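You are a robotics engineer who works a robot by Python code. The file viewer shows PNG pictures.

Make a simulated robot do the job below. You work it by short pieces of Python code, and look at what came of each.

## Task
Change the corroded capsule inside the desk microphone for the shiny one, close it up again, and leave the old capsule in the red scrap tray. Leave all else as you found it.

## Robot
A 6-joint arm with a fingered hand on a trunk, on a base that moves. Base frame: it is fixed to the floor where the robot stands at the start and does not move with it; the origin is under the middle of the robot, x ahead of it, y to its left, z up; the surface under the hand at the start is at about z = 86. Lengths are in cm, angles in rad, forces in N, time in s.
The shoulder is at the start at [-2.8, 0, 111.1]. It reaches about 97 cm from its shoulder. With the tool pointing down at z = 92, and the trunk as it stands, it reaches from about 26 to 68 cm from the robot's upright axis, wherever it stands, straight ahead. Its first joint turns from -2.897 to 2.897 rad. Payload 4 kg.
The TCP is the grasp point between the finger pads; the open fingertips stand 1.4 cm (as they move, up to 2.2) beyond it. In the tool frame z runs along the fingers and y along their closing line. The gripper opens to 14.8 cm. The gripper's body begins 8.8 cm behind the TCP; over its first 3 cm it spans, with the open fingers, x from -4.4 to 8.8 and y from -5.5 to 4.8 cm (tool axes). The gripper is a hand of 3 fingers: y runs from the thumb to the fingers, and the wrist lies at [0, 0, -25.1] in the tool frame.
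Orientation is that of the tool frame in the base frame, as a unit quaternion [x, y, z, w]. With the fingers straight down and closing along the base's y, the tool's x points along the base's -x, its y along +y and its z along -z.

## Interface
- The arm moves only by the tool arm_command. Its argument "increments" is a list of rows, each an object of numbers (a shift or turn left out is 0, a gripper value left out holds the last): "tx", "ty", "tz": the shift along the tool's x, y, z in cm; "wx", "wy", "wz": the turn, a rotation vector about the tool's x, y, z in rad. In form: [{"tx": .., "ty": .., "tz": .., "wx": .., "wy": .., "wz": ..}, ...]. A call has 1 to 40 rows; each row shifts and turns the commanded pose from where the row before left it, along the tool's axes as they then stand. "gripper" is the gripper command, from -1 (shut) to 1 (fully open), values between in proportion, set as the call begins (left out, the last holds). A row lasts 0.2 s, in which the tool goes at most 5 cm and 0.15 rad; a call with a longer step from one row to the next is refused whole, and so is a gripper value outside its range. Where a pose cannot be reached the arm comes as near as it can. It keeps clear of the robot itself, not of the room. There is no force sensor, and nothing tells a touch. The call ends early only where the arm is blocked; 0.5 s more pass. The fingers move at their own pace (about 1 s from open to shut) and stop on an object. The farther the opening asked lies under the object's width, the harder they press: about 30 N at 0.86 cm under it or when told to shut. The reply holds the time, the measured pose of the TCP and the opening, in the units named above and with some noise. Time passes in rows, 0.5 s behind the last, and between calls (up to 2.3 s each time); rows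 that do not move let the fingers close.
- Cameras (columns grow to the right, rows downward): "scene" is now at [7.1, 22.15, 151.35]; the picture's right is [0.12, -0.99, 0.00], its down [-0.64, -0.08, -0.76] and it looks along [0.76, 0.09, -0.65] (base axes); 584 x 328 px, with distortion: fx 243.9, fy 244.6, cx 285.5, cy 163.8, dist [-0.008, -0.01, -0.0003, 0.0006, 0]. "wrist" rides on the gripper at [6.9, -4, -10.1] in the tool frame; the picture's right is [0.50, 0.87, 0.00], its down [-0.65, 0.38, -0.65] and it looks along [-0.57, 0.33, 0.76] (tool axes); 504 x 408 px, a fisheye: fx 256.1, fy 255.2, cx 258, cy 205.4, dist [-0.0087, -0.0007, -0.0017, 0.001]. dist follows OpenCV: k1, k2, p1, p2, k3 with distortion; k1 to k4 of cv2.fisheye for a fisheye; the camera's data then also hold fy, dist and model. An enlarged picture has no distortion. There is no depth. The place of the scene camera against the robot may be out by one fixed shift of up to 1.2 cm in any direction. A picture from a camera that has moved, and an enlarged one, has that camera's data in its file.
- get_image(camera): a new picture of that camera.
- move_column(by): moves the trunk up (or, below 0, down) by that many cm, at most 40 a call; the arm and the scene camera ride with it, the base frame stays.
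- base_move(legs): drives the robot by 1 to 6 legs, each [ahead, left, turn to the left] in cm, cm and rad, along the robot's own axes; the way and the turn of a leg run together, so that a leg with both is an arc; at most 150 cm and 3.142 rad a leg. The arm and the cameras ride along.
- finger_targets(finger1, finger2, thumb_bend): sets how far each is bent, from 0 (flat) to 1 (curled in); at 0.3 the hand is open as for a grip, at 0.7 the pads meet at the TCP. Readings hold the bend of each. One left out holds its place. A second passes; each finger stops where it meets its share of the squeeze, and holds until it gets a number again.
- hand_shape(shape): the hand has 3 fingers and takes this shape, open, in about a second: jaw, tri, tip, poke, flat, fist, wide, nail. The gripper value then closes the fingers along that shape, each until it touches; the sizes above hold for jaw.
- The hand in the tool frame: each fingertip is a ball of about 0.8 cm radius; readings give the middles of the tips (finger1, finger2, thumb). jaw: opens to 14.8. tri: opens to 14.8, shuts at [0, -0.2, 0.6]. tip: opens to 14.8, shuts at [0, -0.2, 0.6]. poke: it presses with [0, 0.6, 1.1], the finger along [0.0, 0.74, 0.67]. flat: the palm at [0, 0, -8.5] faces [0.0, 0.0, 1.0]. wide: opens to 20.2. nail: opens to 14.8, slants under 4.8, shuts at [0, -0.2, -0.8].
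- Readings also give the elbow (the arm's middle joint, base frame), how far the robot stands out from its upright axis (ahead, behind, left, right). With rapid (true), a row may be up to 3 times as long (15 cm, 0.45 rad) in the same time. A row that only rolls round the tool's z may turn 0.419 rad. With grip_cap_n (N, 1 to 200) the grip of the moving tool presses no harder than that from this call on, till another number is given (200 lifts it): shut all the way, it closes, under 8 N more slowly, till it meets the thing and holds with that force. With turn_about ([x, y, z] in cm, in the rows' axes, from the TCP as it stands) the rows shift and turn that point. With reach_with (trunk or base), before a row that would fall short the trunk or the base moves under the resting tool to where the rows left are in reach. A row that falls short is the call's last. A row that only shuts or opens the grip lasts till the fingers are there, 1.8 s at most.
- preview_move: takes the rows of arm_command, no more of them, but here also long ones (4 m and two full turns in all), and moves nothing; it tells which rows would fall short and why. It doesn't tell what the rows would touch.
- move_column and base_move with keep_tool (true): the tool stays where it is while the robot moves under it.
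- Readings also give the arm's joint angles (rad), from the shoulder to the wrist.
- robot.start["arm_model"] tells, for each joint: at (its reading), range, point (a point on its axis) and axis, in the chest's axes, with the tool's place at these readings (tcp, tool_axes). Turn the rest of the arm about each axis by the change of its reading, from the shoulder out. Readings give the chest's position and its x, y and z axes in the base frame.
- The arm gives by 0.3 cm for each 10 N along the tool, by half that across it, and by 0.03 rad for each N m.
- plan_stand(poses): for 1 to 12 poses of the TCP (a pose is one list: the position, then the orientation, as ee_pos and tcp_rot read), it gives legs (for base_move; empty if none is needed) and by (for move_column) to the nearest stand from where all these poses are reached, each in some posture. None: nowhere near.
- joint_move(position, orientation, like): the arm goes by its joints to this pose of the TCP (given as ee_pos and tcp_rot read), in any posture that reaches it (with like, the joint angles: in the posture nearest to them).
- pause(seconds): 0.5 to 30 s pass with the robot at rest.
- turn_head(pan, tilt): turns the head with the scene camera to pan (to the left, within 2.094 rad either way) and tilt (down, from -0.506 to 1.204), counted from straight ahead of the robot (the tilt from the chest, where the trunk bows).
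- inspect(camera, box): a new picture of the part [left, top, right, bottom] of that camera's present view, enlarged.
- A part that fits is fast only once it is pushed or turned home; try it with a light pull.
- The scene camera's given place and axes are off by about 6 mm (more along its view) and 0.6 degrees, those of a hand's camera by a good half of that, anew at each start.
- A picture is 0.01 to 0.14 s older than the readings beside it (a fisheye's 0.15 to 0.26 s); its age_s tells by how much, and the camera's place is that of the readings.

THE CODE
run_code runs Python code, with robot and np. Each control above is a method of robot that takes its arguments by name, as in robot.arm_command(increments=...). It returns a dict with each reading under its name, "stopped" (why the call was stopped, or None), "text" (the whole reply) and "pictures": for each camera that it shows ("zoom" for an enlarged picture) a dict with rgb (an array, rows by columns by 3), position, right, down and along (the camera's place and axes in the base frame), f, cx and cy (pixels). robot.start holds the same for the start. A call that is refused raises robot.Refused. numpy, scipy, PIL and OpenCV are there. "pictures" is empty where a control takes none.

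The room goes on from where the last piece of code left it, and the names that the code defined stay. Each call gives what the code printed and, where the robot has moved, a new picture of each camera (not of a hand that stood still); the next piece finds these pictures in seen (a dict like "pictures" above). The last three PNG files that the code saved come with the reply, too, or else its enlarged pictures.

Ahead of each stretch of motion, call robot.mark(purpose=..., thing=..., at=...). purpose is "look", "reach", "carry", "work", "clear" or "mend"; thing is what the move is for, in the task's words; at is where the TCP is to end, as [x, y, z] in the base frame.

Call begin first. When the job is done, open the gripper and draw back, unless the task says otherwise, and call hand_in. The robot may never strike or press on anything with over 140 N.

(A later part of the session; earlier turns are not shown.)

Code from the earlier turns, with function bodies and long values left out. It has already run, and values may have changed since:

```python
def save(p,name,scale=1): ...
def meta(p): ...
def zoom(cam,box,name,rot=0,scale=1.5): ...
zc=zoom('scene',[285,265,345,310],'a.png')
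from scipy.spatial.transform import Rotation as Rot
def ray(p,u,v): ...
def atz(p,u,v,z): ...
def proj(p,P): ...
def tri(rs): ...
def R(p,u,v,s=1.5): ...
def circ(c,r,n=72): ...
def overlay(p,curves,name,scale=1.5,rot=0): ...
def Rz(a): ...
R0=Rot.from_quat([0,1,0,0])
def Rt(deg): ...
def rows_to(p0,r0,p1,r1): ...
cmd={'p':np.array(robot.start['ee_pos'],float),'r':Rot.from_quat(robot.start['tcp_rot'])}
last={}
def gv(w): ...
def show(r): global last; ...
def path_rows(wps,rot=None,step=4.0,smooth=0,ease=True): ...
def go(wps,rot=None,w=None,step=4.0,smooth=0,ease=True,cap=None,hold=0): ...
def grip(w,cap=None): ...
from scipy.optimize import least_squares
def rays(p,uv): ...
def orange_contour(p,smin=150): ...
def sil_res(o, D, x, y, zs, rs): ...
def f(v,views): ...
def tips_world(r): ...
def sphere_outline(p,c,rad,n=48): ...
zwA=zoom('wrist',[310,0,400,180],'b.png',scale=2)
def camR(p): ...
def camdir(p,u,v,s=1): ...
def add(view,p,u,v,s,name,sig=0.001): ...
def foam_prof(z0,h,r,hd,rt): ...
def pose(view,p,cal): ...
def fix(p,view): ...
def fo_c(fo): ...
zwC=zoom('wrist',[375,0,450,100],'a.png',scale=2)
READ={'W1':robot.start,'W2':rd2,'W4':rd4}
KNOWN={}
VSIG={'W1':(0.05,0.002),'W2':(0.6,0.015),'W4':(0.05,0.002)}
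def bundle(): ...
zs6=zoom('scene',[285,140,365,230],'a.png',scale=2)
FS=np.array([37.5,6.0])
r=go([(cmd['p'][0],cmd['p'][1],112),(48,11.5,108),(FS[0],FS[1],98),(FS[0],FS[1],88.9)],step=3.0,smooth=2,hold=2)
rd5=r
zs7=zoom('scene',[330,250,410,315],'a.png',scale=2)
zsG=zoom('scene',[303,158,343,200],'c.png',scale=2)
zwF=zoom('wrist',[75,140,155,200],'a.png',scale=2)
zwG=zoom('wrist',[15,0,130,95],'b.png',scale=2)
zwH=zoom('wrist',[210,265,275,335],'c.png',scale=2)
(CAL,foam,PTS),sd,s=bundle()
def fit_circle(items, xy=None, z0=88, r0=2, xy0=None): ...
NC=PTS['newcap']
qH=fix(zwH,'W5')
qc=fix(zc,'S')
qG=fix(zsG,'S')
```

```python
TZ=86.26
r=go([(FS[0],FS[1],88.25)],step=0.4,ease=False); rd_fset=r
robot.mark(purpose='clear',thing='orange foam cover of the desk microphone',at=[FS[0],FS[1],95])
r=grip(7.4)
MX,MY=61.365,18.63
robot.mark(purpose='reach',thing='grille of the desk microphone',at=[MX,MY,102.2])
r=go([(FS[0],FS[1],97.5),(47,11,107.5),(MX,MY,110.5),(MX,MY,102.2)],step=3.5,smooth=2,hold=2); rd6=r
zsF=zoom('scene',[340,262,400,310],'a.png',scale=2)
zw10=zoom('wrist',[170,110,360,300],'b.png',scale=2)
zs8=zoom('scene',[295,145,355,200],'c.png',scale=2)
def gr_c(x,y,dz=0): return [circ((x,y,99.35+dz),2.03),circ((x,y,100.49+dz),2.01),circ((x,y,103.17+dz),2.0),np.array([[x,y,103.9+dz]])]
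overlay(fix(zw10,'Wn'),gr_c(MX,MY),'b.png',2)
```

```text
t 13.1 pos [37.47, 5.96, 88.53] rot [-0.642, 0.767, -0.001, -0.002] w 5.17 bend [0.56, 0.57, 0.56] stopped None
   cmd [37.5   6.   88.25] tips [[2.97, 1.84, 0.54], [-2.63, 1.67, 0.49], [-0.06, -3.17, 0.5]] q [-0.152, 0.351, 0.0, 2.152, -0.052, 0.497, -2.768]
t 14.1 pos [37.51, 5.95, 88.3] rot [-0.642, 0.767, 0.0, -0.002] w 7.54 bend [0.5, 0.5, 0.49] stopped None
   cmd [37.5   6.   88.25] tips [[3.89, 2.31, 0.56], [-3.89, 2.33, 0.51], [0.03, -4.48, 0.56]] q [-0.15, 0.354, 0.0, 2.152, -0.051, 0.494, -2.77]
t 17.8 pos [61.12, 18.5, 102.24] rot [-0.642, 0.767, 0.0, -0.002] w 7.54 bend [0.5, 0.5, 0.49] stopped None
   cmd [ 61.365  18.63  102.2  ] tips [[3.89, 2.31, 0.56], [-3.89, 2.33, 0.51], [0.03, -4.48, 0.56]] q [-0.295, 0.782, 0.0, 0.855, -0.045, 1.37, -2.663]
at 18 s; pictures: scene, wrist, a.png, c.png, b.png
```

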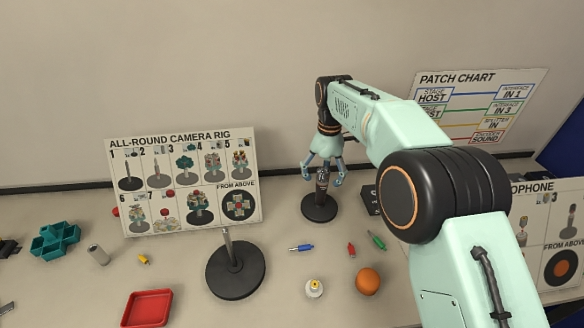

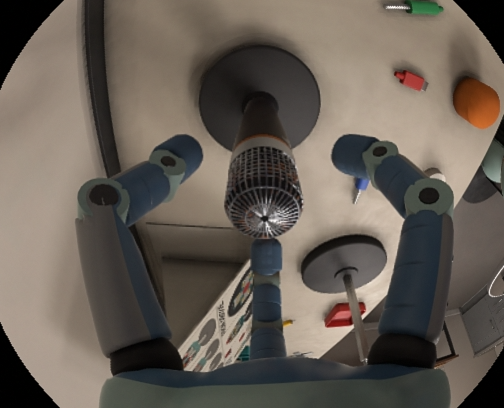

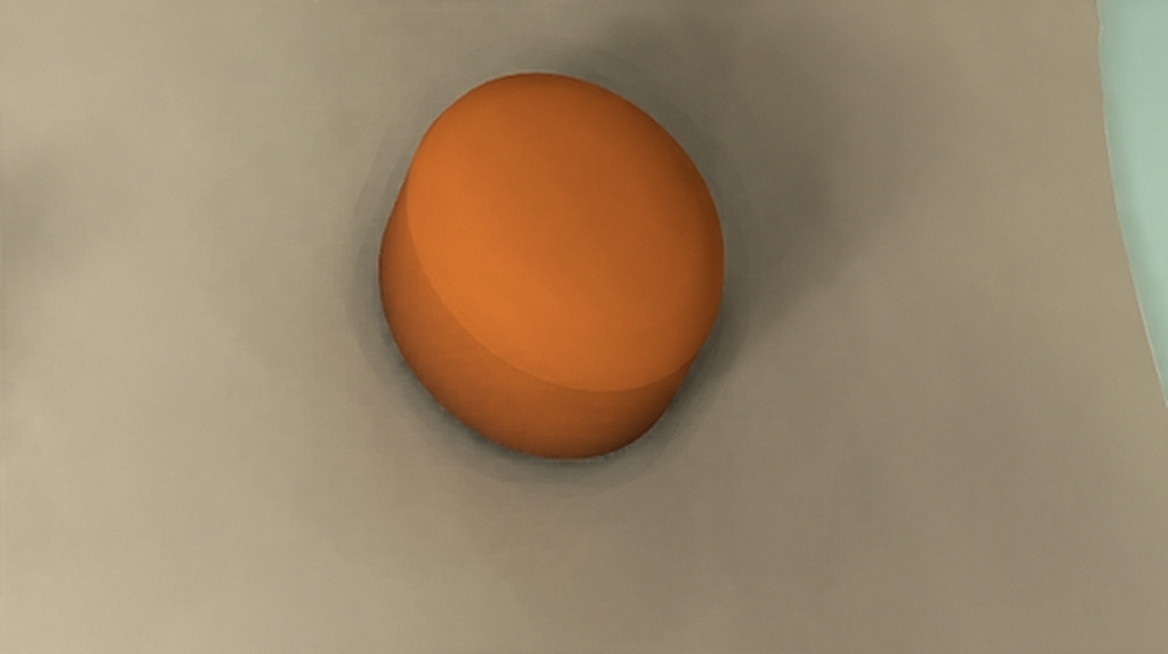

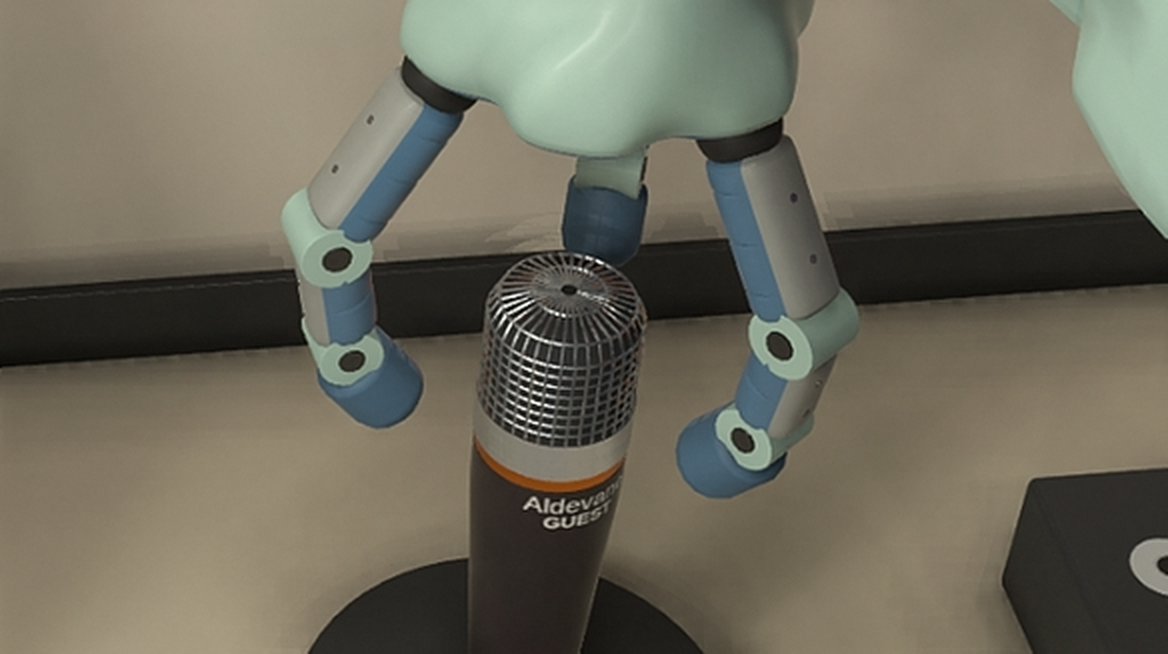

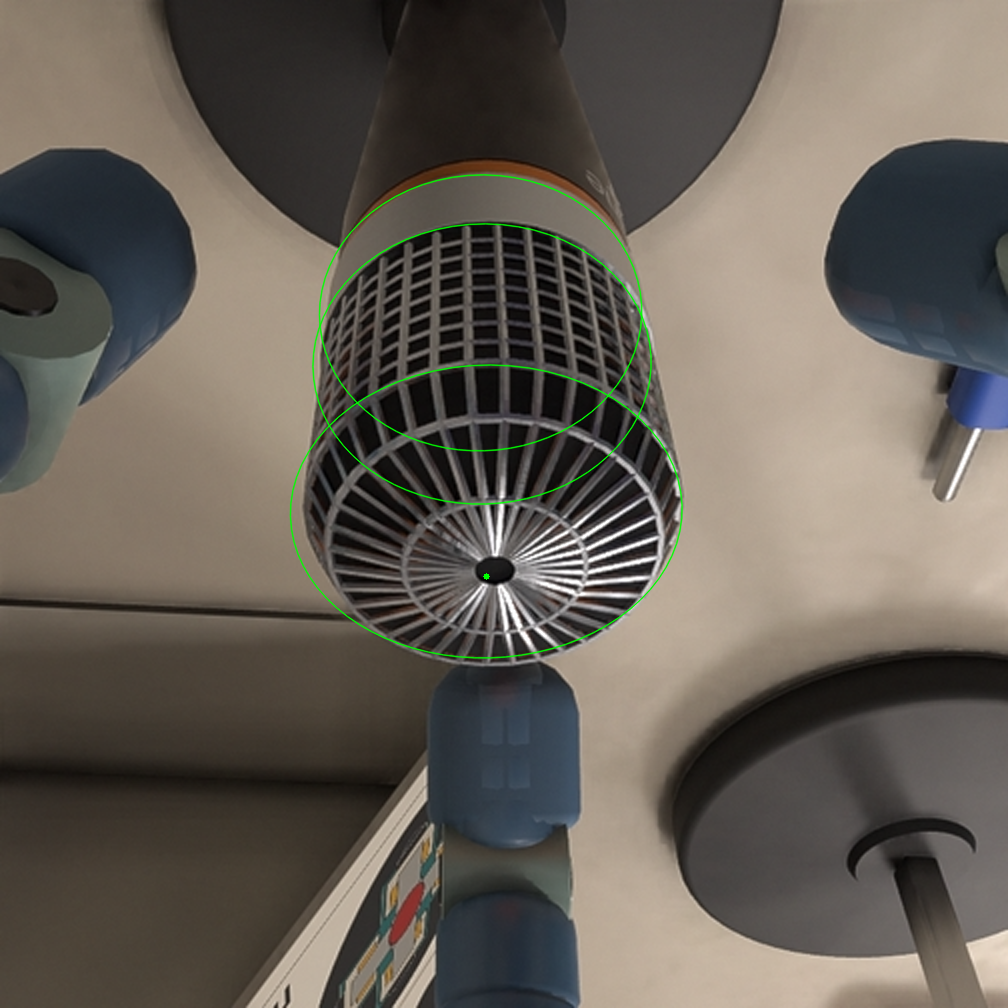

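```python
READ['W6']=rd6; VSIG['W6']=(0.06,0.002)
add('W6',zw10,494.5,570,2,'gdot',0.001); add('S',zsG,596,177,2,'gdot',0.0004); add('S',zs8,568.5,289.5,2,'gdot',0.0004)
add('W6',zw10,943,497,2,'btip',0.002); add('W6',zw10,913,862,2,'postbase',0.003)
for i,n in enumerate(('f1','f2','th')): KNOWN[n+'_s6']=('W6',rd6['fingertips'][i],False); KNOWN[n+'_6']=('W6',rd6['fingertips'][i],True)
add('S',zs8,390,393,2,'f2_s6',0.0012); add('S',zs8,711,462,2,'f1_s6',0.0012); add('S',zs8,602,236,2,'th_s6',0.0015)
add('W6',zw10,504,720,2,'f2_6',0.005)
(CAL,foam,PTS),sd,s=bundle()
print(CAL,foam,PTS['gdot'],PTS['newcap'],sep='\n'); print(sd[2]['gdot']); print(s.cost,len(s.fun))
hand=np.array(rd6['ee_pos'])+CAL['W6'][:3]; print('hand',hand,'d',PTS['gdot']-hand)
```

```text
{'S': array([-0.199, -0.585,  0.574, -0.01 , -0.015, -0.001]), 'W': array([-0.45 , -0.102, -0.295, -0.004, -0.003,  0.004]), 'W1': array([ 0.022,  0.01 ,  0.019,  0.001, -0.001, -0.001]), 'W2': array([-0.345, -0.042,  0.598, -0.001,  0.005, -0.014]), 'W4': array([ 0.007, -0.046, -0.003,  0.   , -0.   ,  0.   ]), 'W5': array([ 0.013, -0.006,  0.014,  0.   , -0.   , -0.001]), 'W6': array([ 0.03 ,  0.053,  0.032, -0.   ,  0.   ,  0.   ])}
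[ 61.371  18.645 100.701   4.848   2.812   1.533   0.898]
[ 61.355  18.623 103.866]
[34.542 19.223 89.916]
[0.069 0.044 0.078]
29.519701774952516 722
hand [ 61.15   18.553 102.272] d [0.205 0.07  1.594]
at 18 s; pictures: none, as the robot has not moved
```

```python
MX,MY=61.355,18.625
r=go([cmd['p']+[0.18,0.06,0]],w=0,cap=25,hold=5); rg_gr=r; cmd_gr=cmd['p'].copy()
zw11=zoom('wrist',[170,110,360,300],'a.png',scale=2)
robot.mark(purpose='work',thing='grille of the desk microphone',at=[MX,MY,103.7])
r=go([cmd['p']+[0,0,1.5]],step=0.5,ease=False,hold=2)
zs9=zoom('scene',[285,140,365,230],'b.png',scale=2)
zw12=zoom('wrist',[170,110,360,300],'c.png',scale=2)
```

```text
t 19.5 pos [61.41, 18.68, 102.17] rot [-0.642, 0.767, 0.0, -0.002] w 3.11 bend [0.6, 0.6, 0.61] stopped None
   cmd [ 61.545  18.69  102.2  ] tips [[2.17, 1.34, 0.72], [-2.17, 1.26, 0.69], [-0.03, -2.55, 0.61]] q [-0.297, 0.791, 0.0, 0.838, -0.045, 1.379, -2.662]
t 21.0 pos [61.67, 18.61, 104.18] rot [-0.641, 0.767, -0.002, 0.0] w 3.05 bend [0.64, 0.64, 0.62] stopped None
   cmd [ 61.545  18.69  103.7  ] tips [[1.88, 0.87, 0.56], [-1.76, 0.81, 0.41], [-0.01, -1.74, 0.17]] q [-0.297, 0.792, 0.0, 0.78, -0.047, 1.428, -2.663]
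at 21 s; pictures: scene, wrist, a.png, b.png, c.png
```

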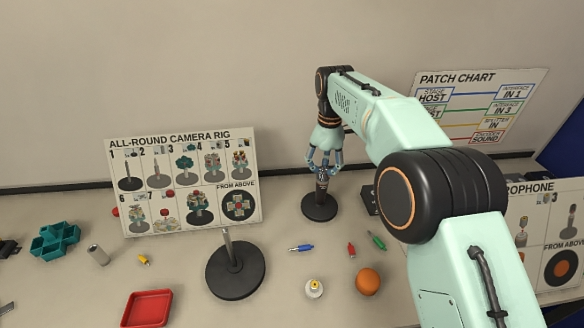

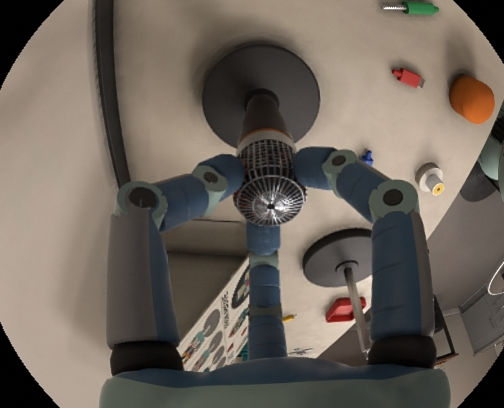

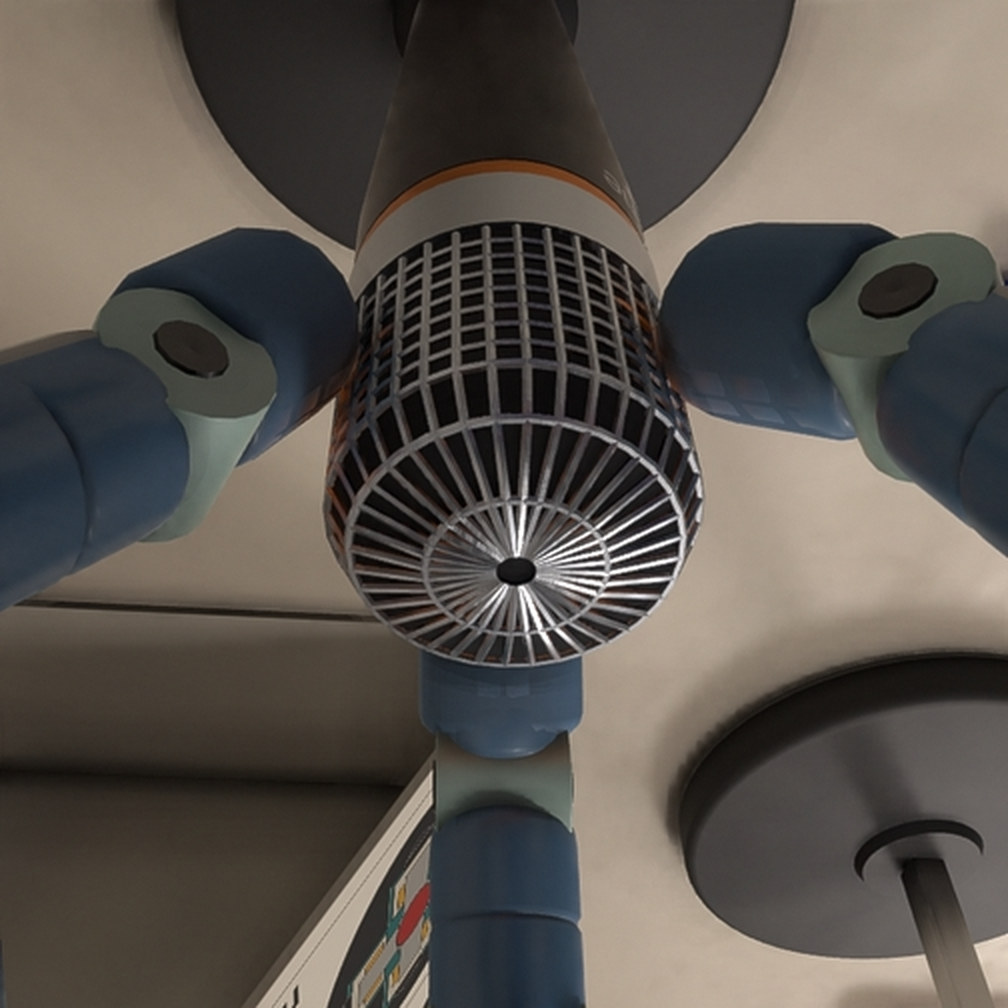

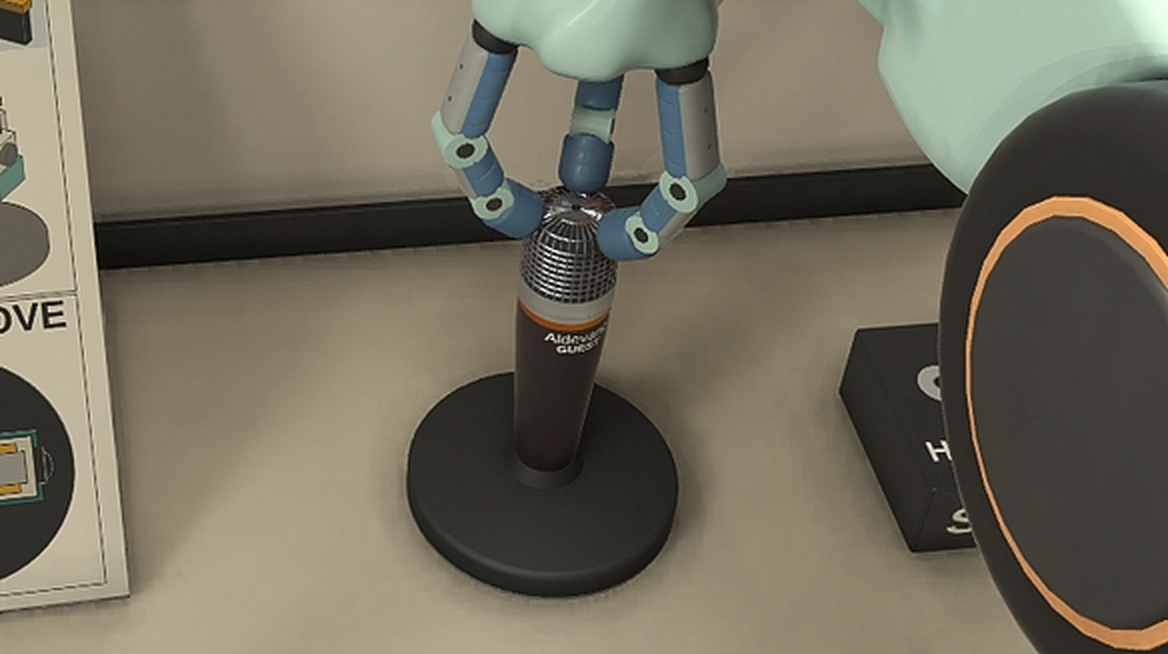

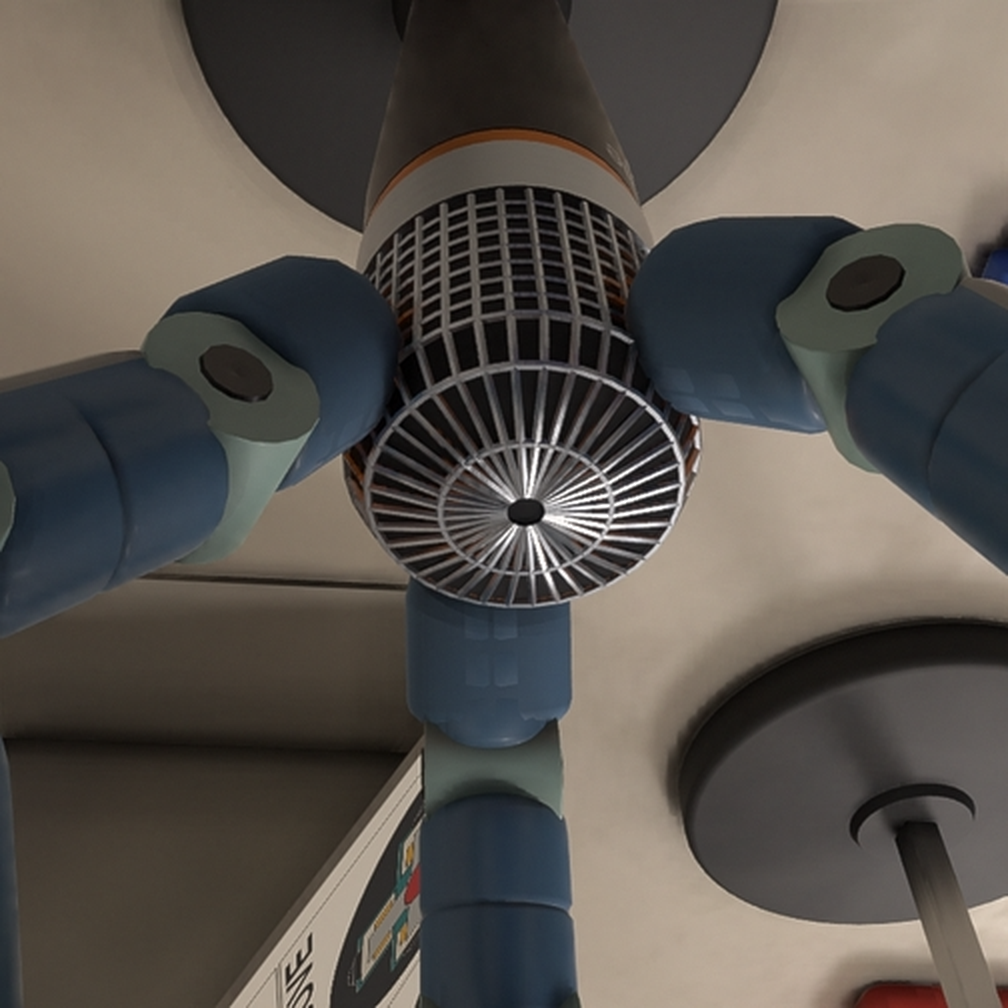

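```python
zs10=zoom('scene',[303,158,343,200],'a.png',scale=2)
zs11=zoom('scene',[295,185,345,230],'b.png',scale=2)
q1=fix(zw12,'Wn'); q2=fix(zs9,'S')
print('dot now',tri([R(q1,526,511,2),R(q2,577,208,2)]))
print('dot at grip',tri([R(fix(zw11,'Wn'),516,570,2),R(fix(zsG,'S'),596,177,2)]))
print(last['text'])
print(meta(zs9),meta(zs6))
```

```text
dot now (array([ 61.287,  18.732, 104.457]), [0.22369420588978858, 0.22369420588979627])
dot at grip (array([ 61.285,  18.641, 103.954]), [0.02014390247961278, 0.020143902479620723])
time: 21.0
ee_pos: [61.67, 18.61, 104.18]
tcp_rot: [-0.641, 0.767, -0.002, 0.0]
grip_width: 3.05
shape: jaw
bend: [0.64, 0.64, 0.62]
fingertips: [[1.88, 0.87, 0.56], [-1.76, 0.81, 0.41], [-0.01, -1.74, 0.17]]
joint angles: [-0.297, 0.792, 0.0, 0.78, -0.047, 1.428, -2.663]
elbow: [28.32, 8.73, 130.42]
joints allow a turn about the tool's z of: [5.585, -0.349]
trunk travel left (down, up): [-26.1, 5.5]
robot x, y, heading: [-0.11, 0.39, 0.001]
stands out: [68.3, 28.6, 33.0, 26.0]
chest position: [-5.77, -0.1, 111.61]
chest axes: [[0.9894, 0.0, -0.1454], [0.0, 1.0, 0.0001], [0.1454, -0.0001, 0.9894]]
head pan, tilt: [0.117, 0.702]
{'position': array([  7.16,  22.13, 151.38]), 'right': array([ 0.117, -0.993, -0.   ]), 'down': array([-0.641, -0.075, -0.763]), 'along': array([ 0.758,  0.089, -0.646]), 'f': 888.7, 'cx': 147.8, 'cy': 86.2, 'age_s': 0.044} {'position': array([  7.1 ,  22.15, 151.35]), 'right': array([ 0.117, -0.993,  0.   ]), 'down': array([-0.641, -0.075, -0.764]), 'along': array([ 0.758,  0.089, -0.646]), 'f': 888.7, 'cx': 147.8, 'cy': 86.2, 'age_s': 0.04}
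at 21 s; pictures: a.png, b.png
```

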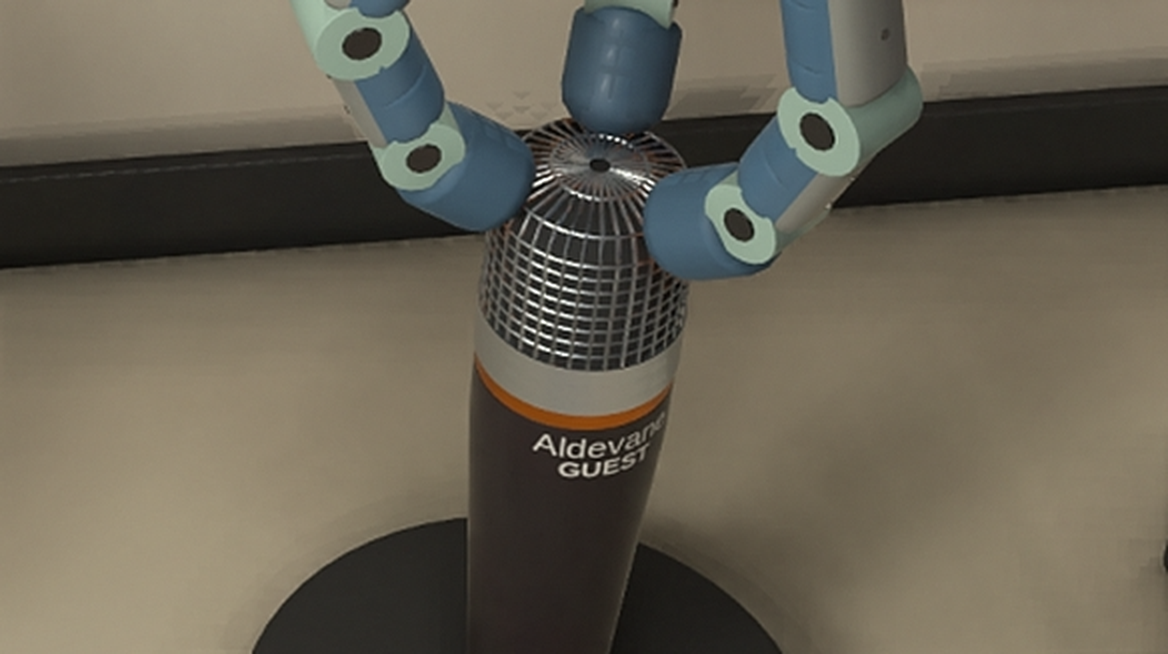

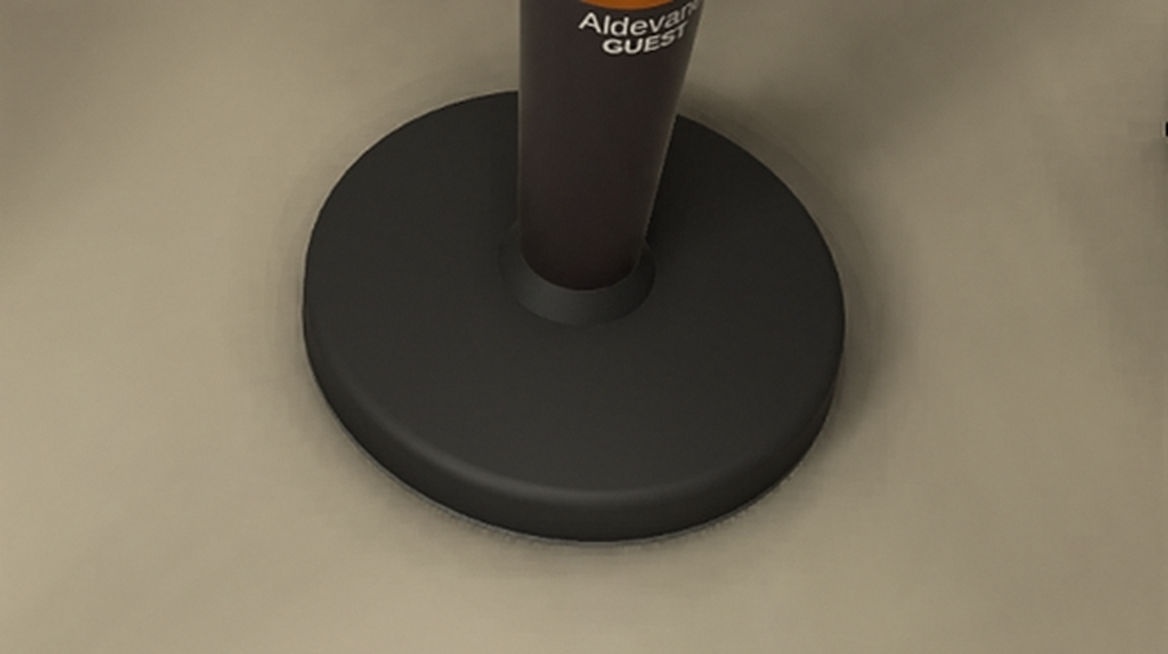

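```python
for z,uv,dot in ((zw11,(920,863),(516,570)),(zw12,(914,827),(526,511))):
    q=fix(z,'Wn'); o,d=R(q,*uv,2); P=PTS['postbase']
    h=np.linalg.norm((P-o)[:2]); zc_=P[2]-d[2]/np.linalg.norm(d[:2])*h
    o2,d2=R(q,*dot,2); o2=o2.copy(); dz=zc_-o[2]; o2[2]+=dz
    print('cam dz',dz,'dot',tri([(o2,d2),(np.array([61.45,18.63,0]),np.array([0,0,1.]))]))
print('dot from scene at z=103.9',atz(fix(zs10,'S'),599.5/2,164.5/2,103.87), 'before',atz(fix(zsG,'S'),596/2,177/2,103.87))
zwX=zoom('wrist',[190,30,335,160],'a.png',scale=2)
q=fix(zwX,'Wn')
```

```text
cam dz -0.2811346719722394 dot (array([ 61.389,  18.604, 103.771]), [0.06626659785696029, 0.06626659785696838])
cam dz -0.328048004199772 dot (array([ 61.475,  18.641, 104.545]), [0.027731655916491158, 0.027731655916477346])
dot from scene at z=103.9 [ 61.754  18.532 103.87 ] before [ 61.347  18.611 103.87 ]
at 21 s; pictures: a.png
```

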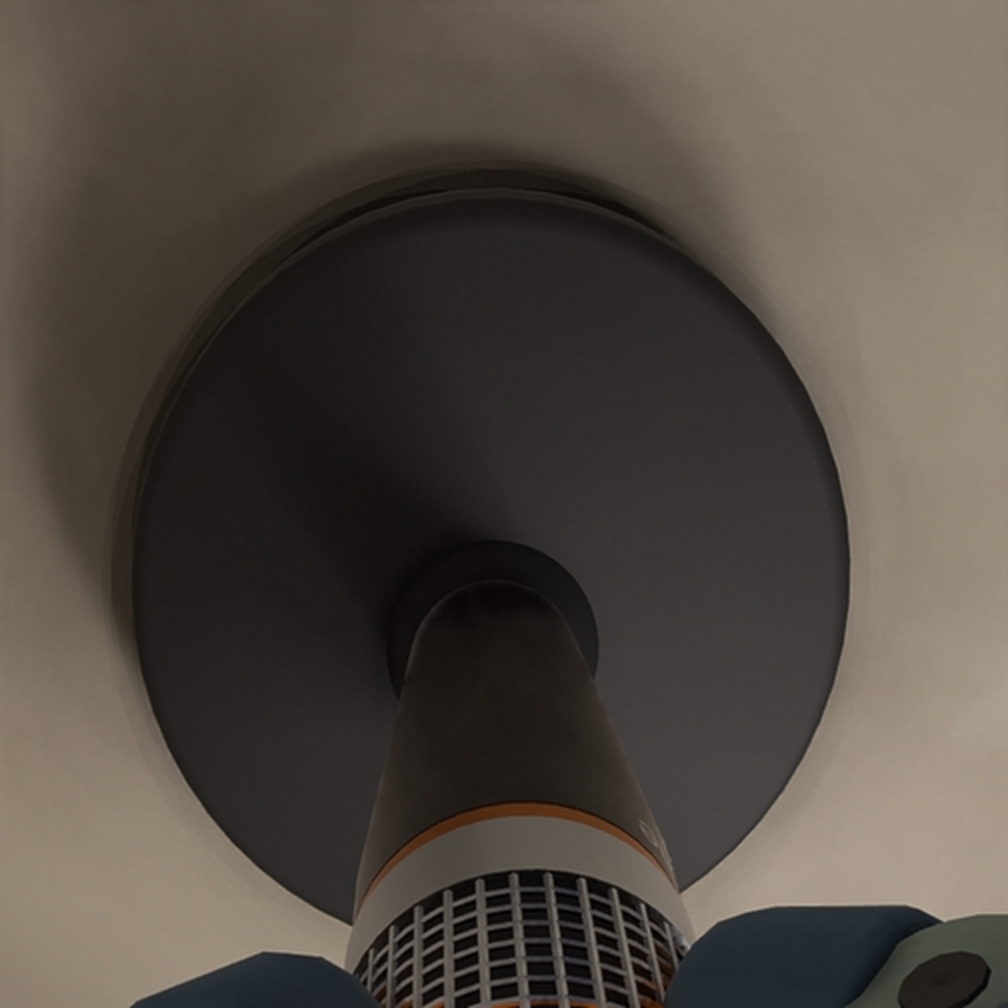

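```python
def roll_rows(ang,maxstep=0.39):
    n=int(np.ceil(abs(ang)/maxstep)); return [dict(wz=float(ang/n)) for _ in range(n)]
def yaw(): return np.degrees((cmd['r']*R0.inv()).as_rotvec()[2])
def run_rows(rows,w=None,cap=None):
    kw={} if cap is None else dict(grip_cap_n=cap)
    if w is not None: kw['gripper']=gv(w)
    r=robot.arm_command(increments=rows,**kw)
    for q in rows:
        cmd['p']=cmd['p']+cmd['r'].apply([q.get('tx',0),q.get('ty',0),q.get('tz',0)])
        cmd['r']=cmd['r']*Rot.from_rotvec([q.get('wx',0),q.get('wy',0),q.get('wz',0)])
    show(r); print('   yaw',yaw(),[l for l in r['text'].split('\n') if 'allow' in l]); return r
HOLD=[dict(tx=0.0)]
MX,MY=61.75,18.53
robot.mark(purpose='mend',thing='grille of the desk microphone',at=[MX,MY,101.4])
tgt=np.array([MX+0.05,MY+0.05,101.4])
rows=HOLD*2; p,rr=cmd['p'].copy(),cmd['r']
for i in range(1,6):
    p1=cmd['p']+(tgt-cmd['p'])*i/5; r1=rr*Rot.from_rotvec([0,0,0.14])
    rows=rows+[{k:float(v) for k,v in rows_to(p,rr,p1,r1).items()}]; p,rr=p1,r1
rows=rows+roll_rows(np.radians(240)-0.7)+HOLD*2
r=run_rows(rows,w=6.5); rd7=r
zw13=zoom('wrist',[170,110,360,300],'b.png',scale=2)
zs12=zoom('scene',[295,145,355,200],'c.png',scale=2)
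```

```text
t 25.7 pos [61.6, 18.41, 101.33] rot [0.985, 0.171, -0.001, 0.0] w 6.47 bend [0.52, 0.52, 0.53] stopped None
   cmd [ 61.8   18.58 101.4 ] tips [[3.47, 1.91, 0.58], [-3.52, 1.98, 0.58], [0.0, -4.07, 0.61]] q [-0.291, 0.806, 0.0, 0.834, -0.042, 1.365, 1.524]
   yaw -159.99999999999997 ["joints allow a turn about the tool's z of: [1.396, -4.538]"]
at 26 s; pictures: scene, wrist, b.png, c.png
```

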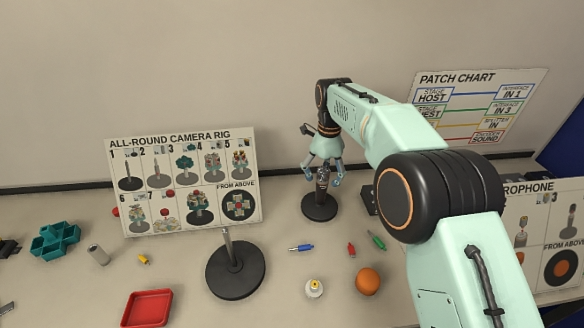

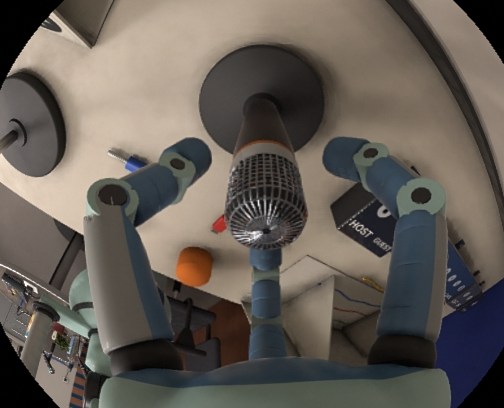

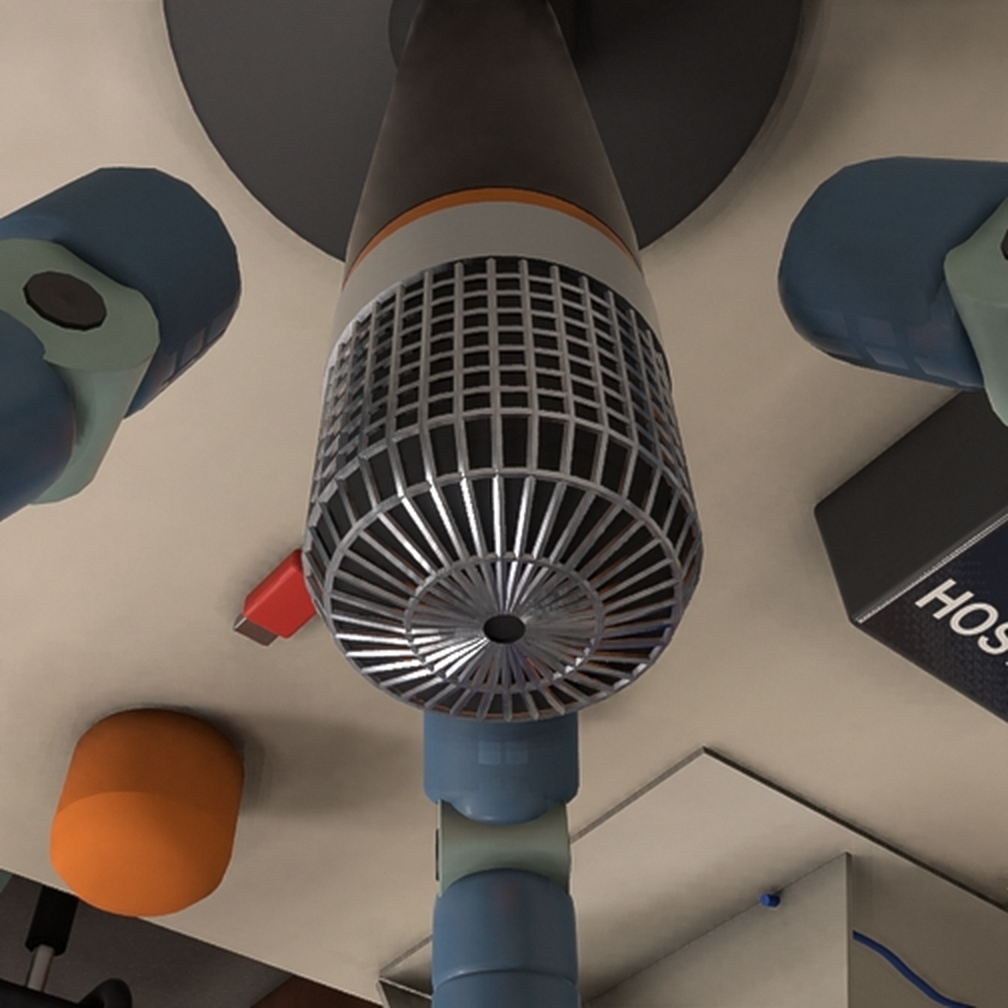

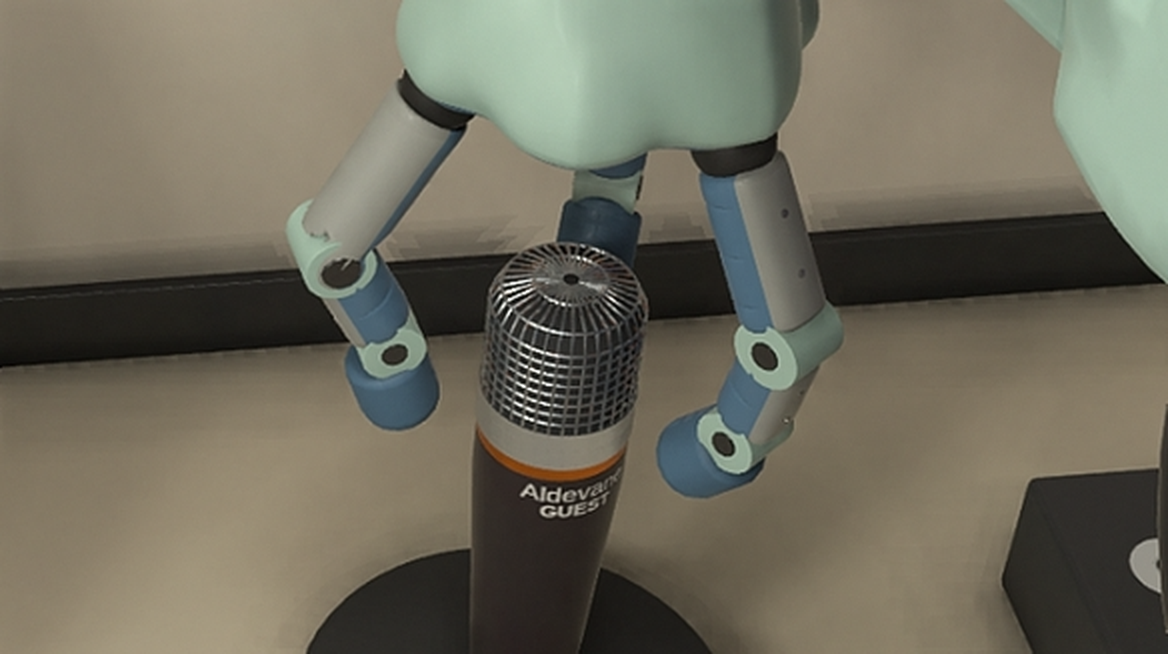

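```python
zwI=zoom('wrist',[0,110,160,200],'a.png',scale=2)
zwJ=zoom('wrist',[40,0,130,70],'b.png',scale=2)
```

```text
at 26 s; pictures: a.png, b.png
```

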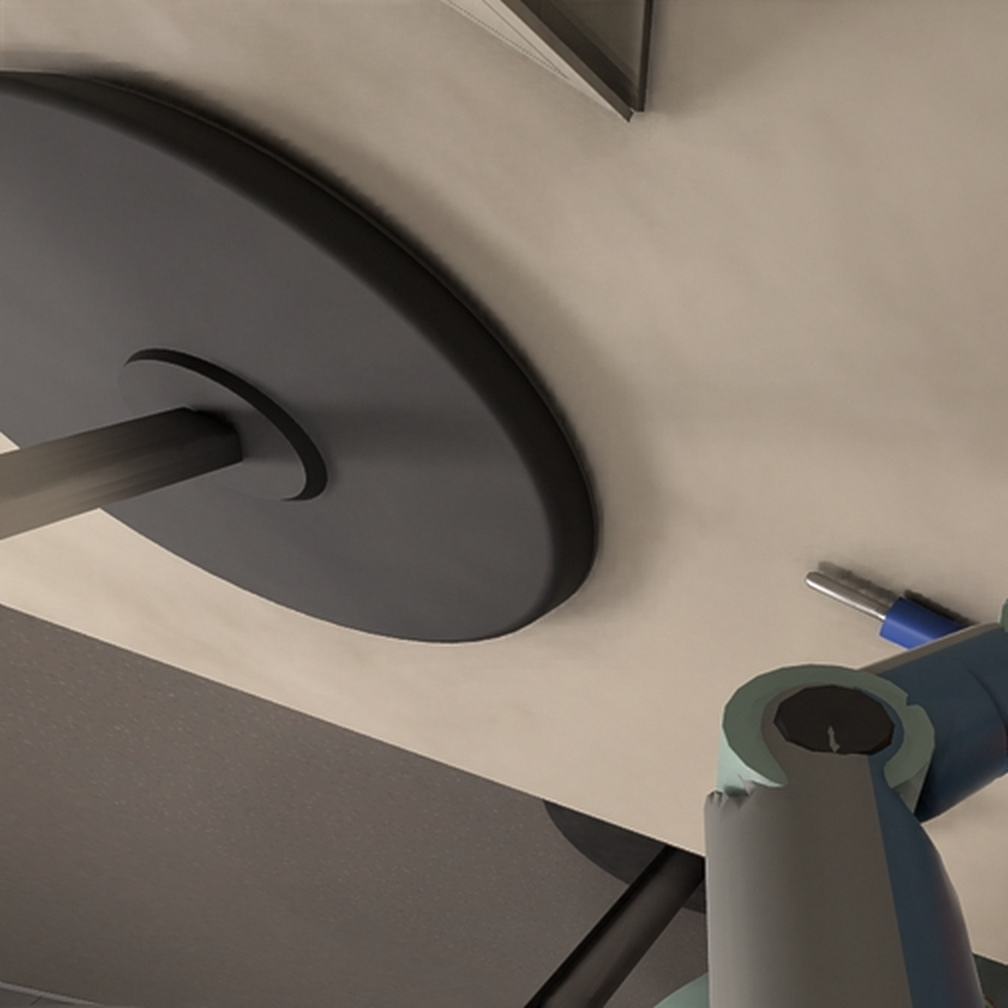

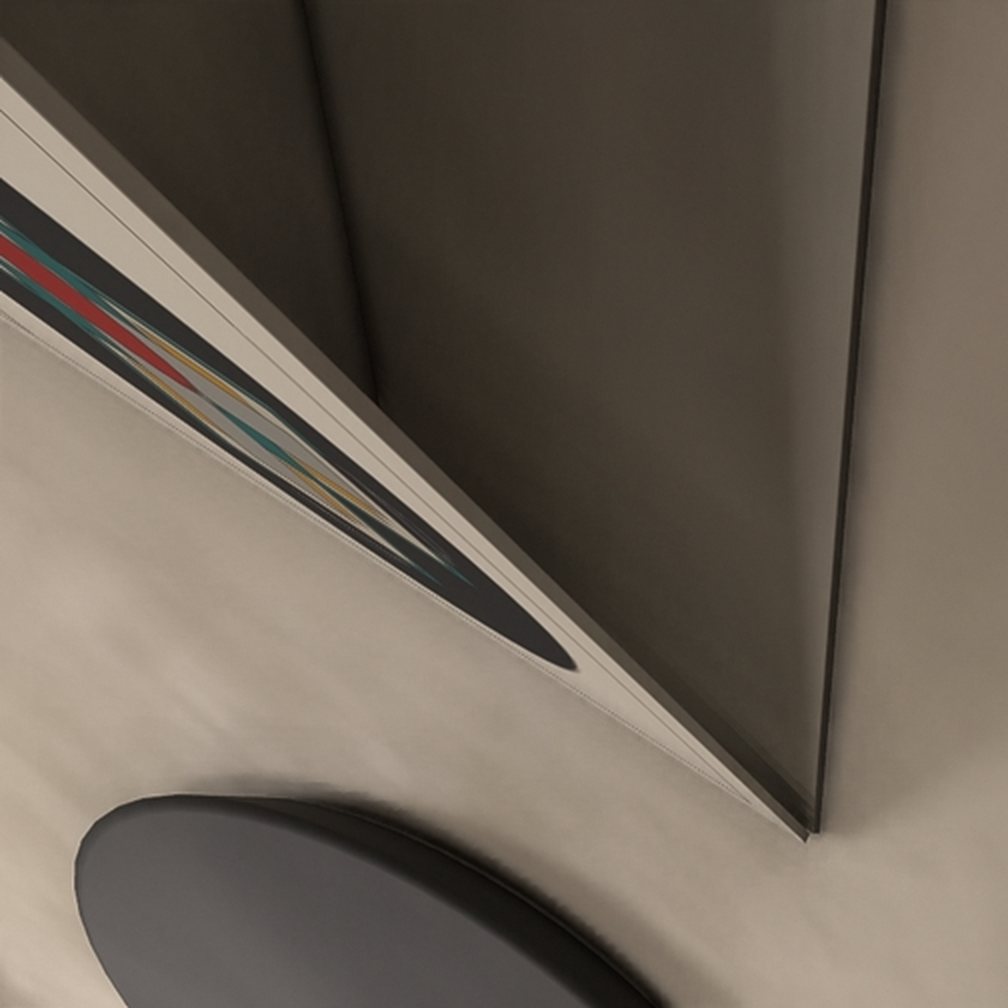

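```python
READ['W7']=rd7; VSIG['W7']=(0.06,0.002)
add('W7',zwI,807,577,2,'btip',0.002); add('W7',zwI,216,430,2,'postbase',0.003); add('W7',zwJ,805,841,2,'cardc',0.002); add('W7',zwJ,752,803,2,'cardi',0.002)
add('W7',zw13,250,636,2,'rtip',0.003)
add('W7',zw13,504,628.5,2,'gdot2',0.001); add('S',zs12,571,279,2,'gdot2',0.0004)
(CAL,foam,PTS),sd,s=bundle()
print(CAL,foam,PTS['gdot'],PTS['gdot2'],PTS['newcap'],sep='\n'); print(sd[2]['gdot2']); print(s.cost,len(s.fun))
hand=np.array(rd7['ee_pos'])+CAL['W7'][:3]; print('hand',hand,'d',PTS['gdot2']-hand)
```

```text
{'S': array([-0.401, -0.745,  0.6  , -0.013, -0.012, -0.001]), 'W': array([-0.466, -0.082, -0.278, -0.003, -0.001,  0.006]), 'W1': array([ 0.025,  0.009,  0.022,  0.001, -0.001, -0.001]), 'W2': array([-0.338,  0.003,  0.583, -0.003,  0.005, -0.017]), 'W4': array([ 0.004, -0.051, -0.003, -0.   , -0.   , -0.001]), 'W5': array([ 0.013, -0.003,  0.018,  0.   , -0.   , -0.001]), 'W6': array([ 0.032,  0.054,  0.022,  0.   , -0.   , -0.   ]), 'W7': array([ 0.004, -0.007, -0.001,  0.   , -0.   ,  0.004])}
[ 61.366  18.643 100.698   4.837   2.809   1.52    0.94 ]
[ 61.357  18.623 103.863]
[ 61.667  18.574 103.942]
[34.539 19.239 89.894]
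[0.056 0.044 0.074]
35.17532090010216 749
hand [ 61.604  18.403 101.329] d [0.062 0.17  2.612]
at 26 s; pictures: none, as the robot has not moved
```

```python
MX,MY=61.67,18.57
r=go([cmd['p']+[0.05,0.14,0]],w=0,cap=40,hold=4); rg_gr=r; cmd_gr=cmd['p'].copy()
zsa=zoom('scene',[303,158,343,200],'a.png',scale=2)
robot.mark(purpose='work',thing='grille of the desk microphone',at=[MX,MY,101.35])
r=run_rows(roll_rows(-np.radians(25),0.12)+HOLD)
zsb=zoom('scene',[303,158,343,200],'b.png',scale=2)
zw14=zoom('wrist',[170,110,360,300],'c.png',scale=2)
```

```text
t 27.2 pos [61.83, 18.54, 101.56] rot [0.985, 0.172, -0.001, 0.0] w 3.19 bend [0.6, 0.6, 0.62] stopped None
   cmd [ 61.85  18.72 101.4 ] tips [[2.17, 1.35, 0.66], [-2.31, 1.29, 0.67], [-0.06, -2.47, 0.66]] q [-0.293, 0.81, 0.0, 0.824, -0.042, 1.37, 1.522]
t 28.4 pos [61.79, 18.71, 101.34] rot [0.925, 0.381, 0.0, -0.001] w 3.25 bend [0.63, 0.62, 0.61] stopped None
   cmd [ 61.85  18.72 101.4 ] tips [[1.71, 1.5, 0.57], [-2.28, 0.88, 0.49], [0.06, -2.29, 0.43]] q [-0.293, 0.81, 0.0, 0.831, -0.042, 1.363, 1.087]
   yaw -134.99999999999997 ["joints allow a turn about the tool's z of: [1.92, -4.014]"]
at 28 s; pictures: scene, wrist, a.png, b.png, c.png
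```

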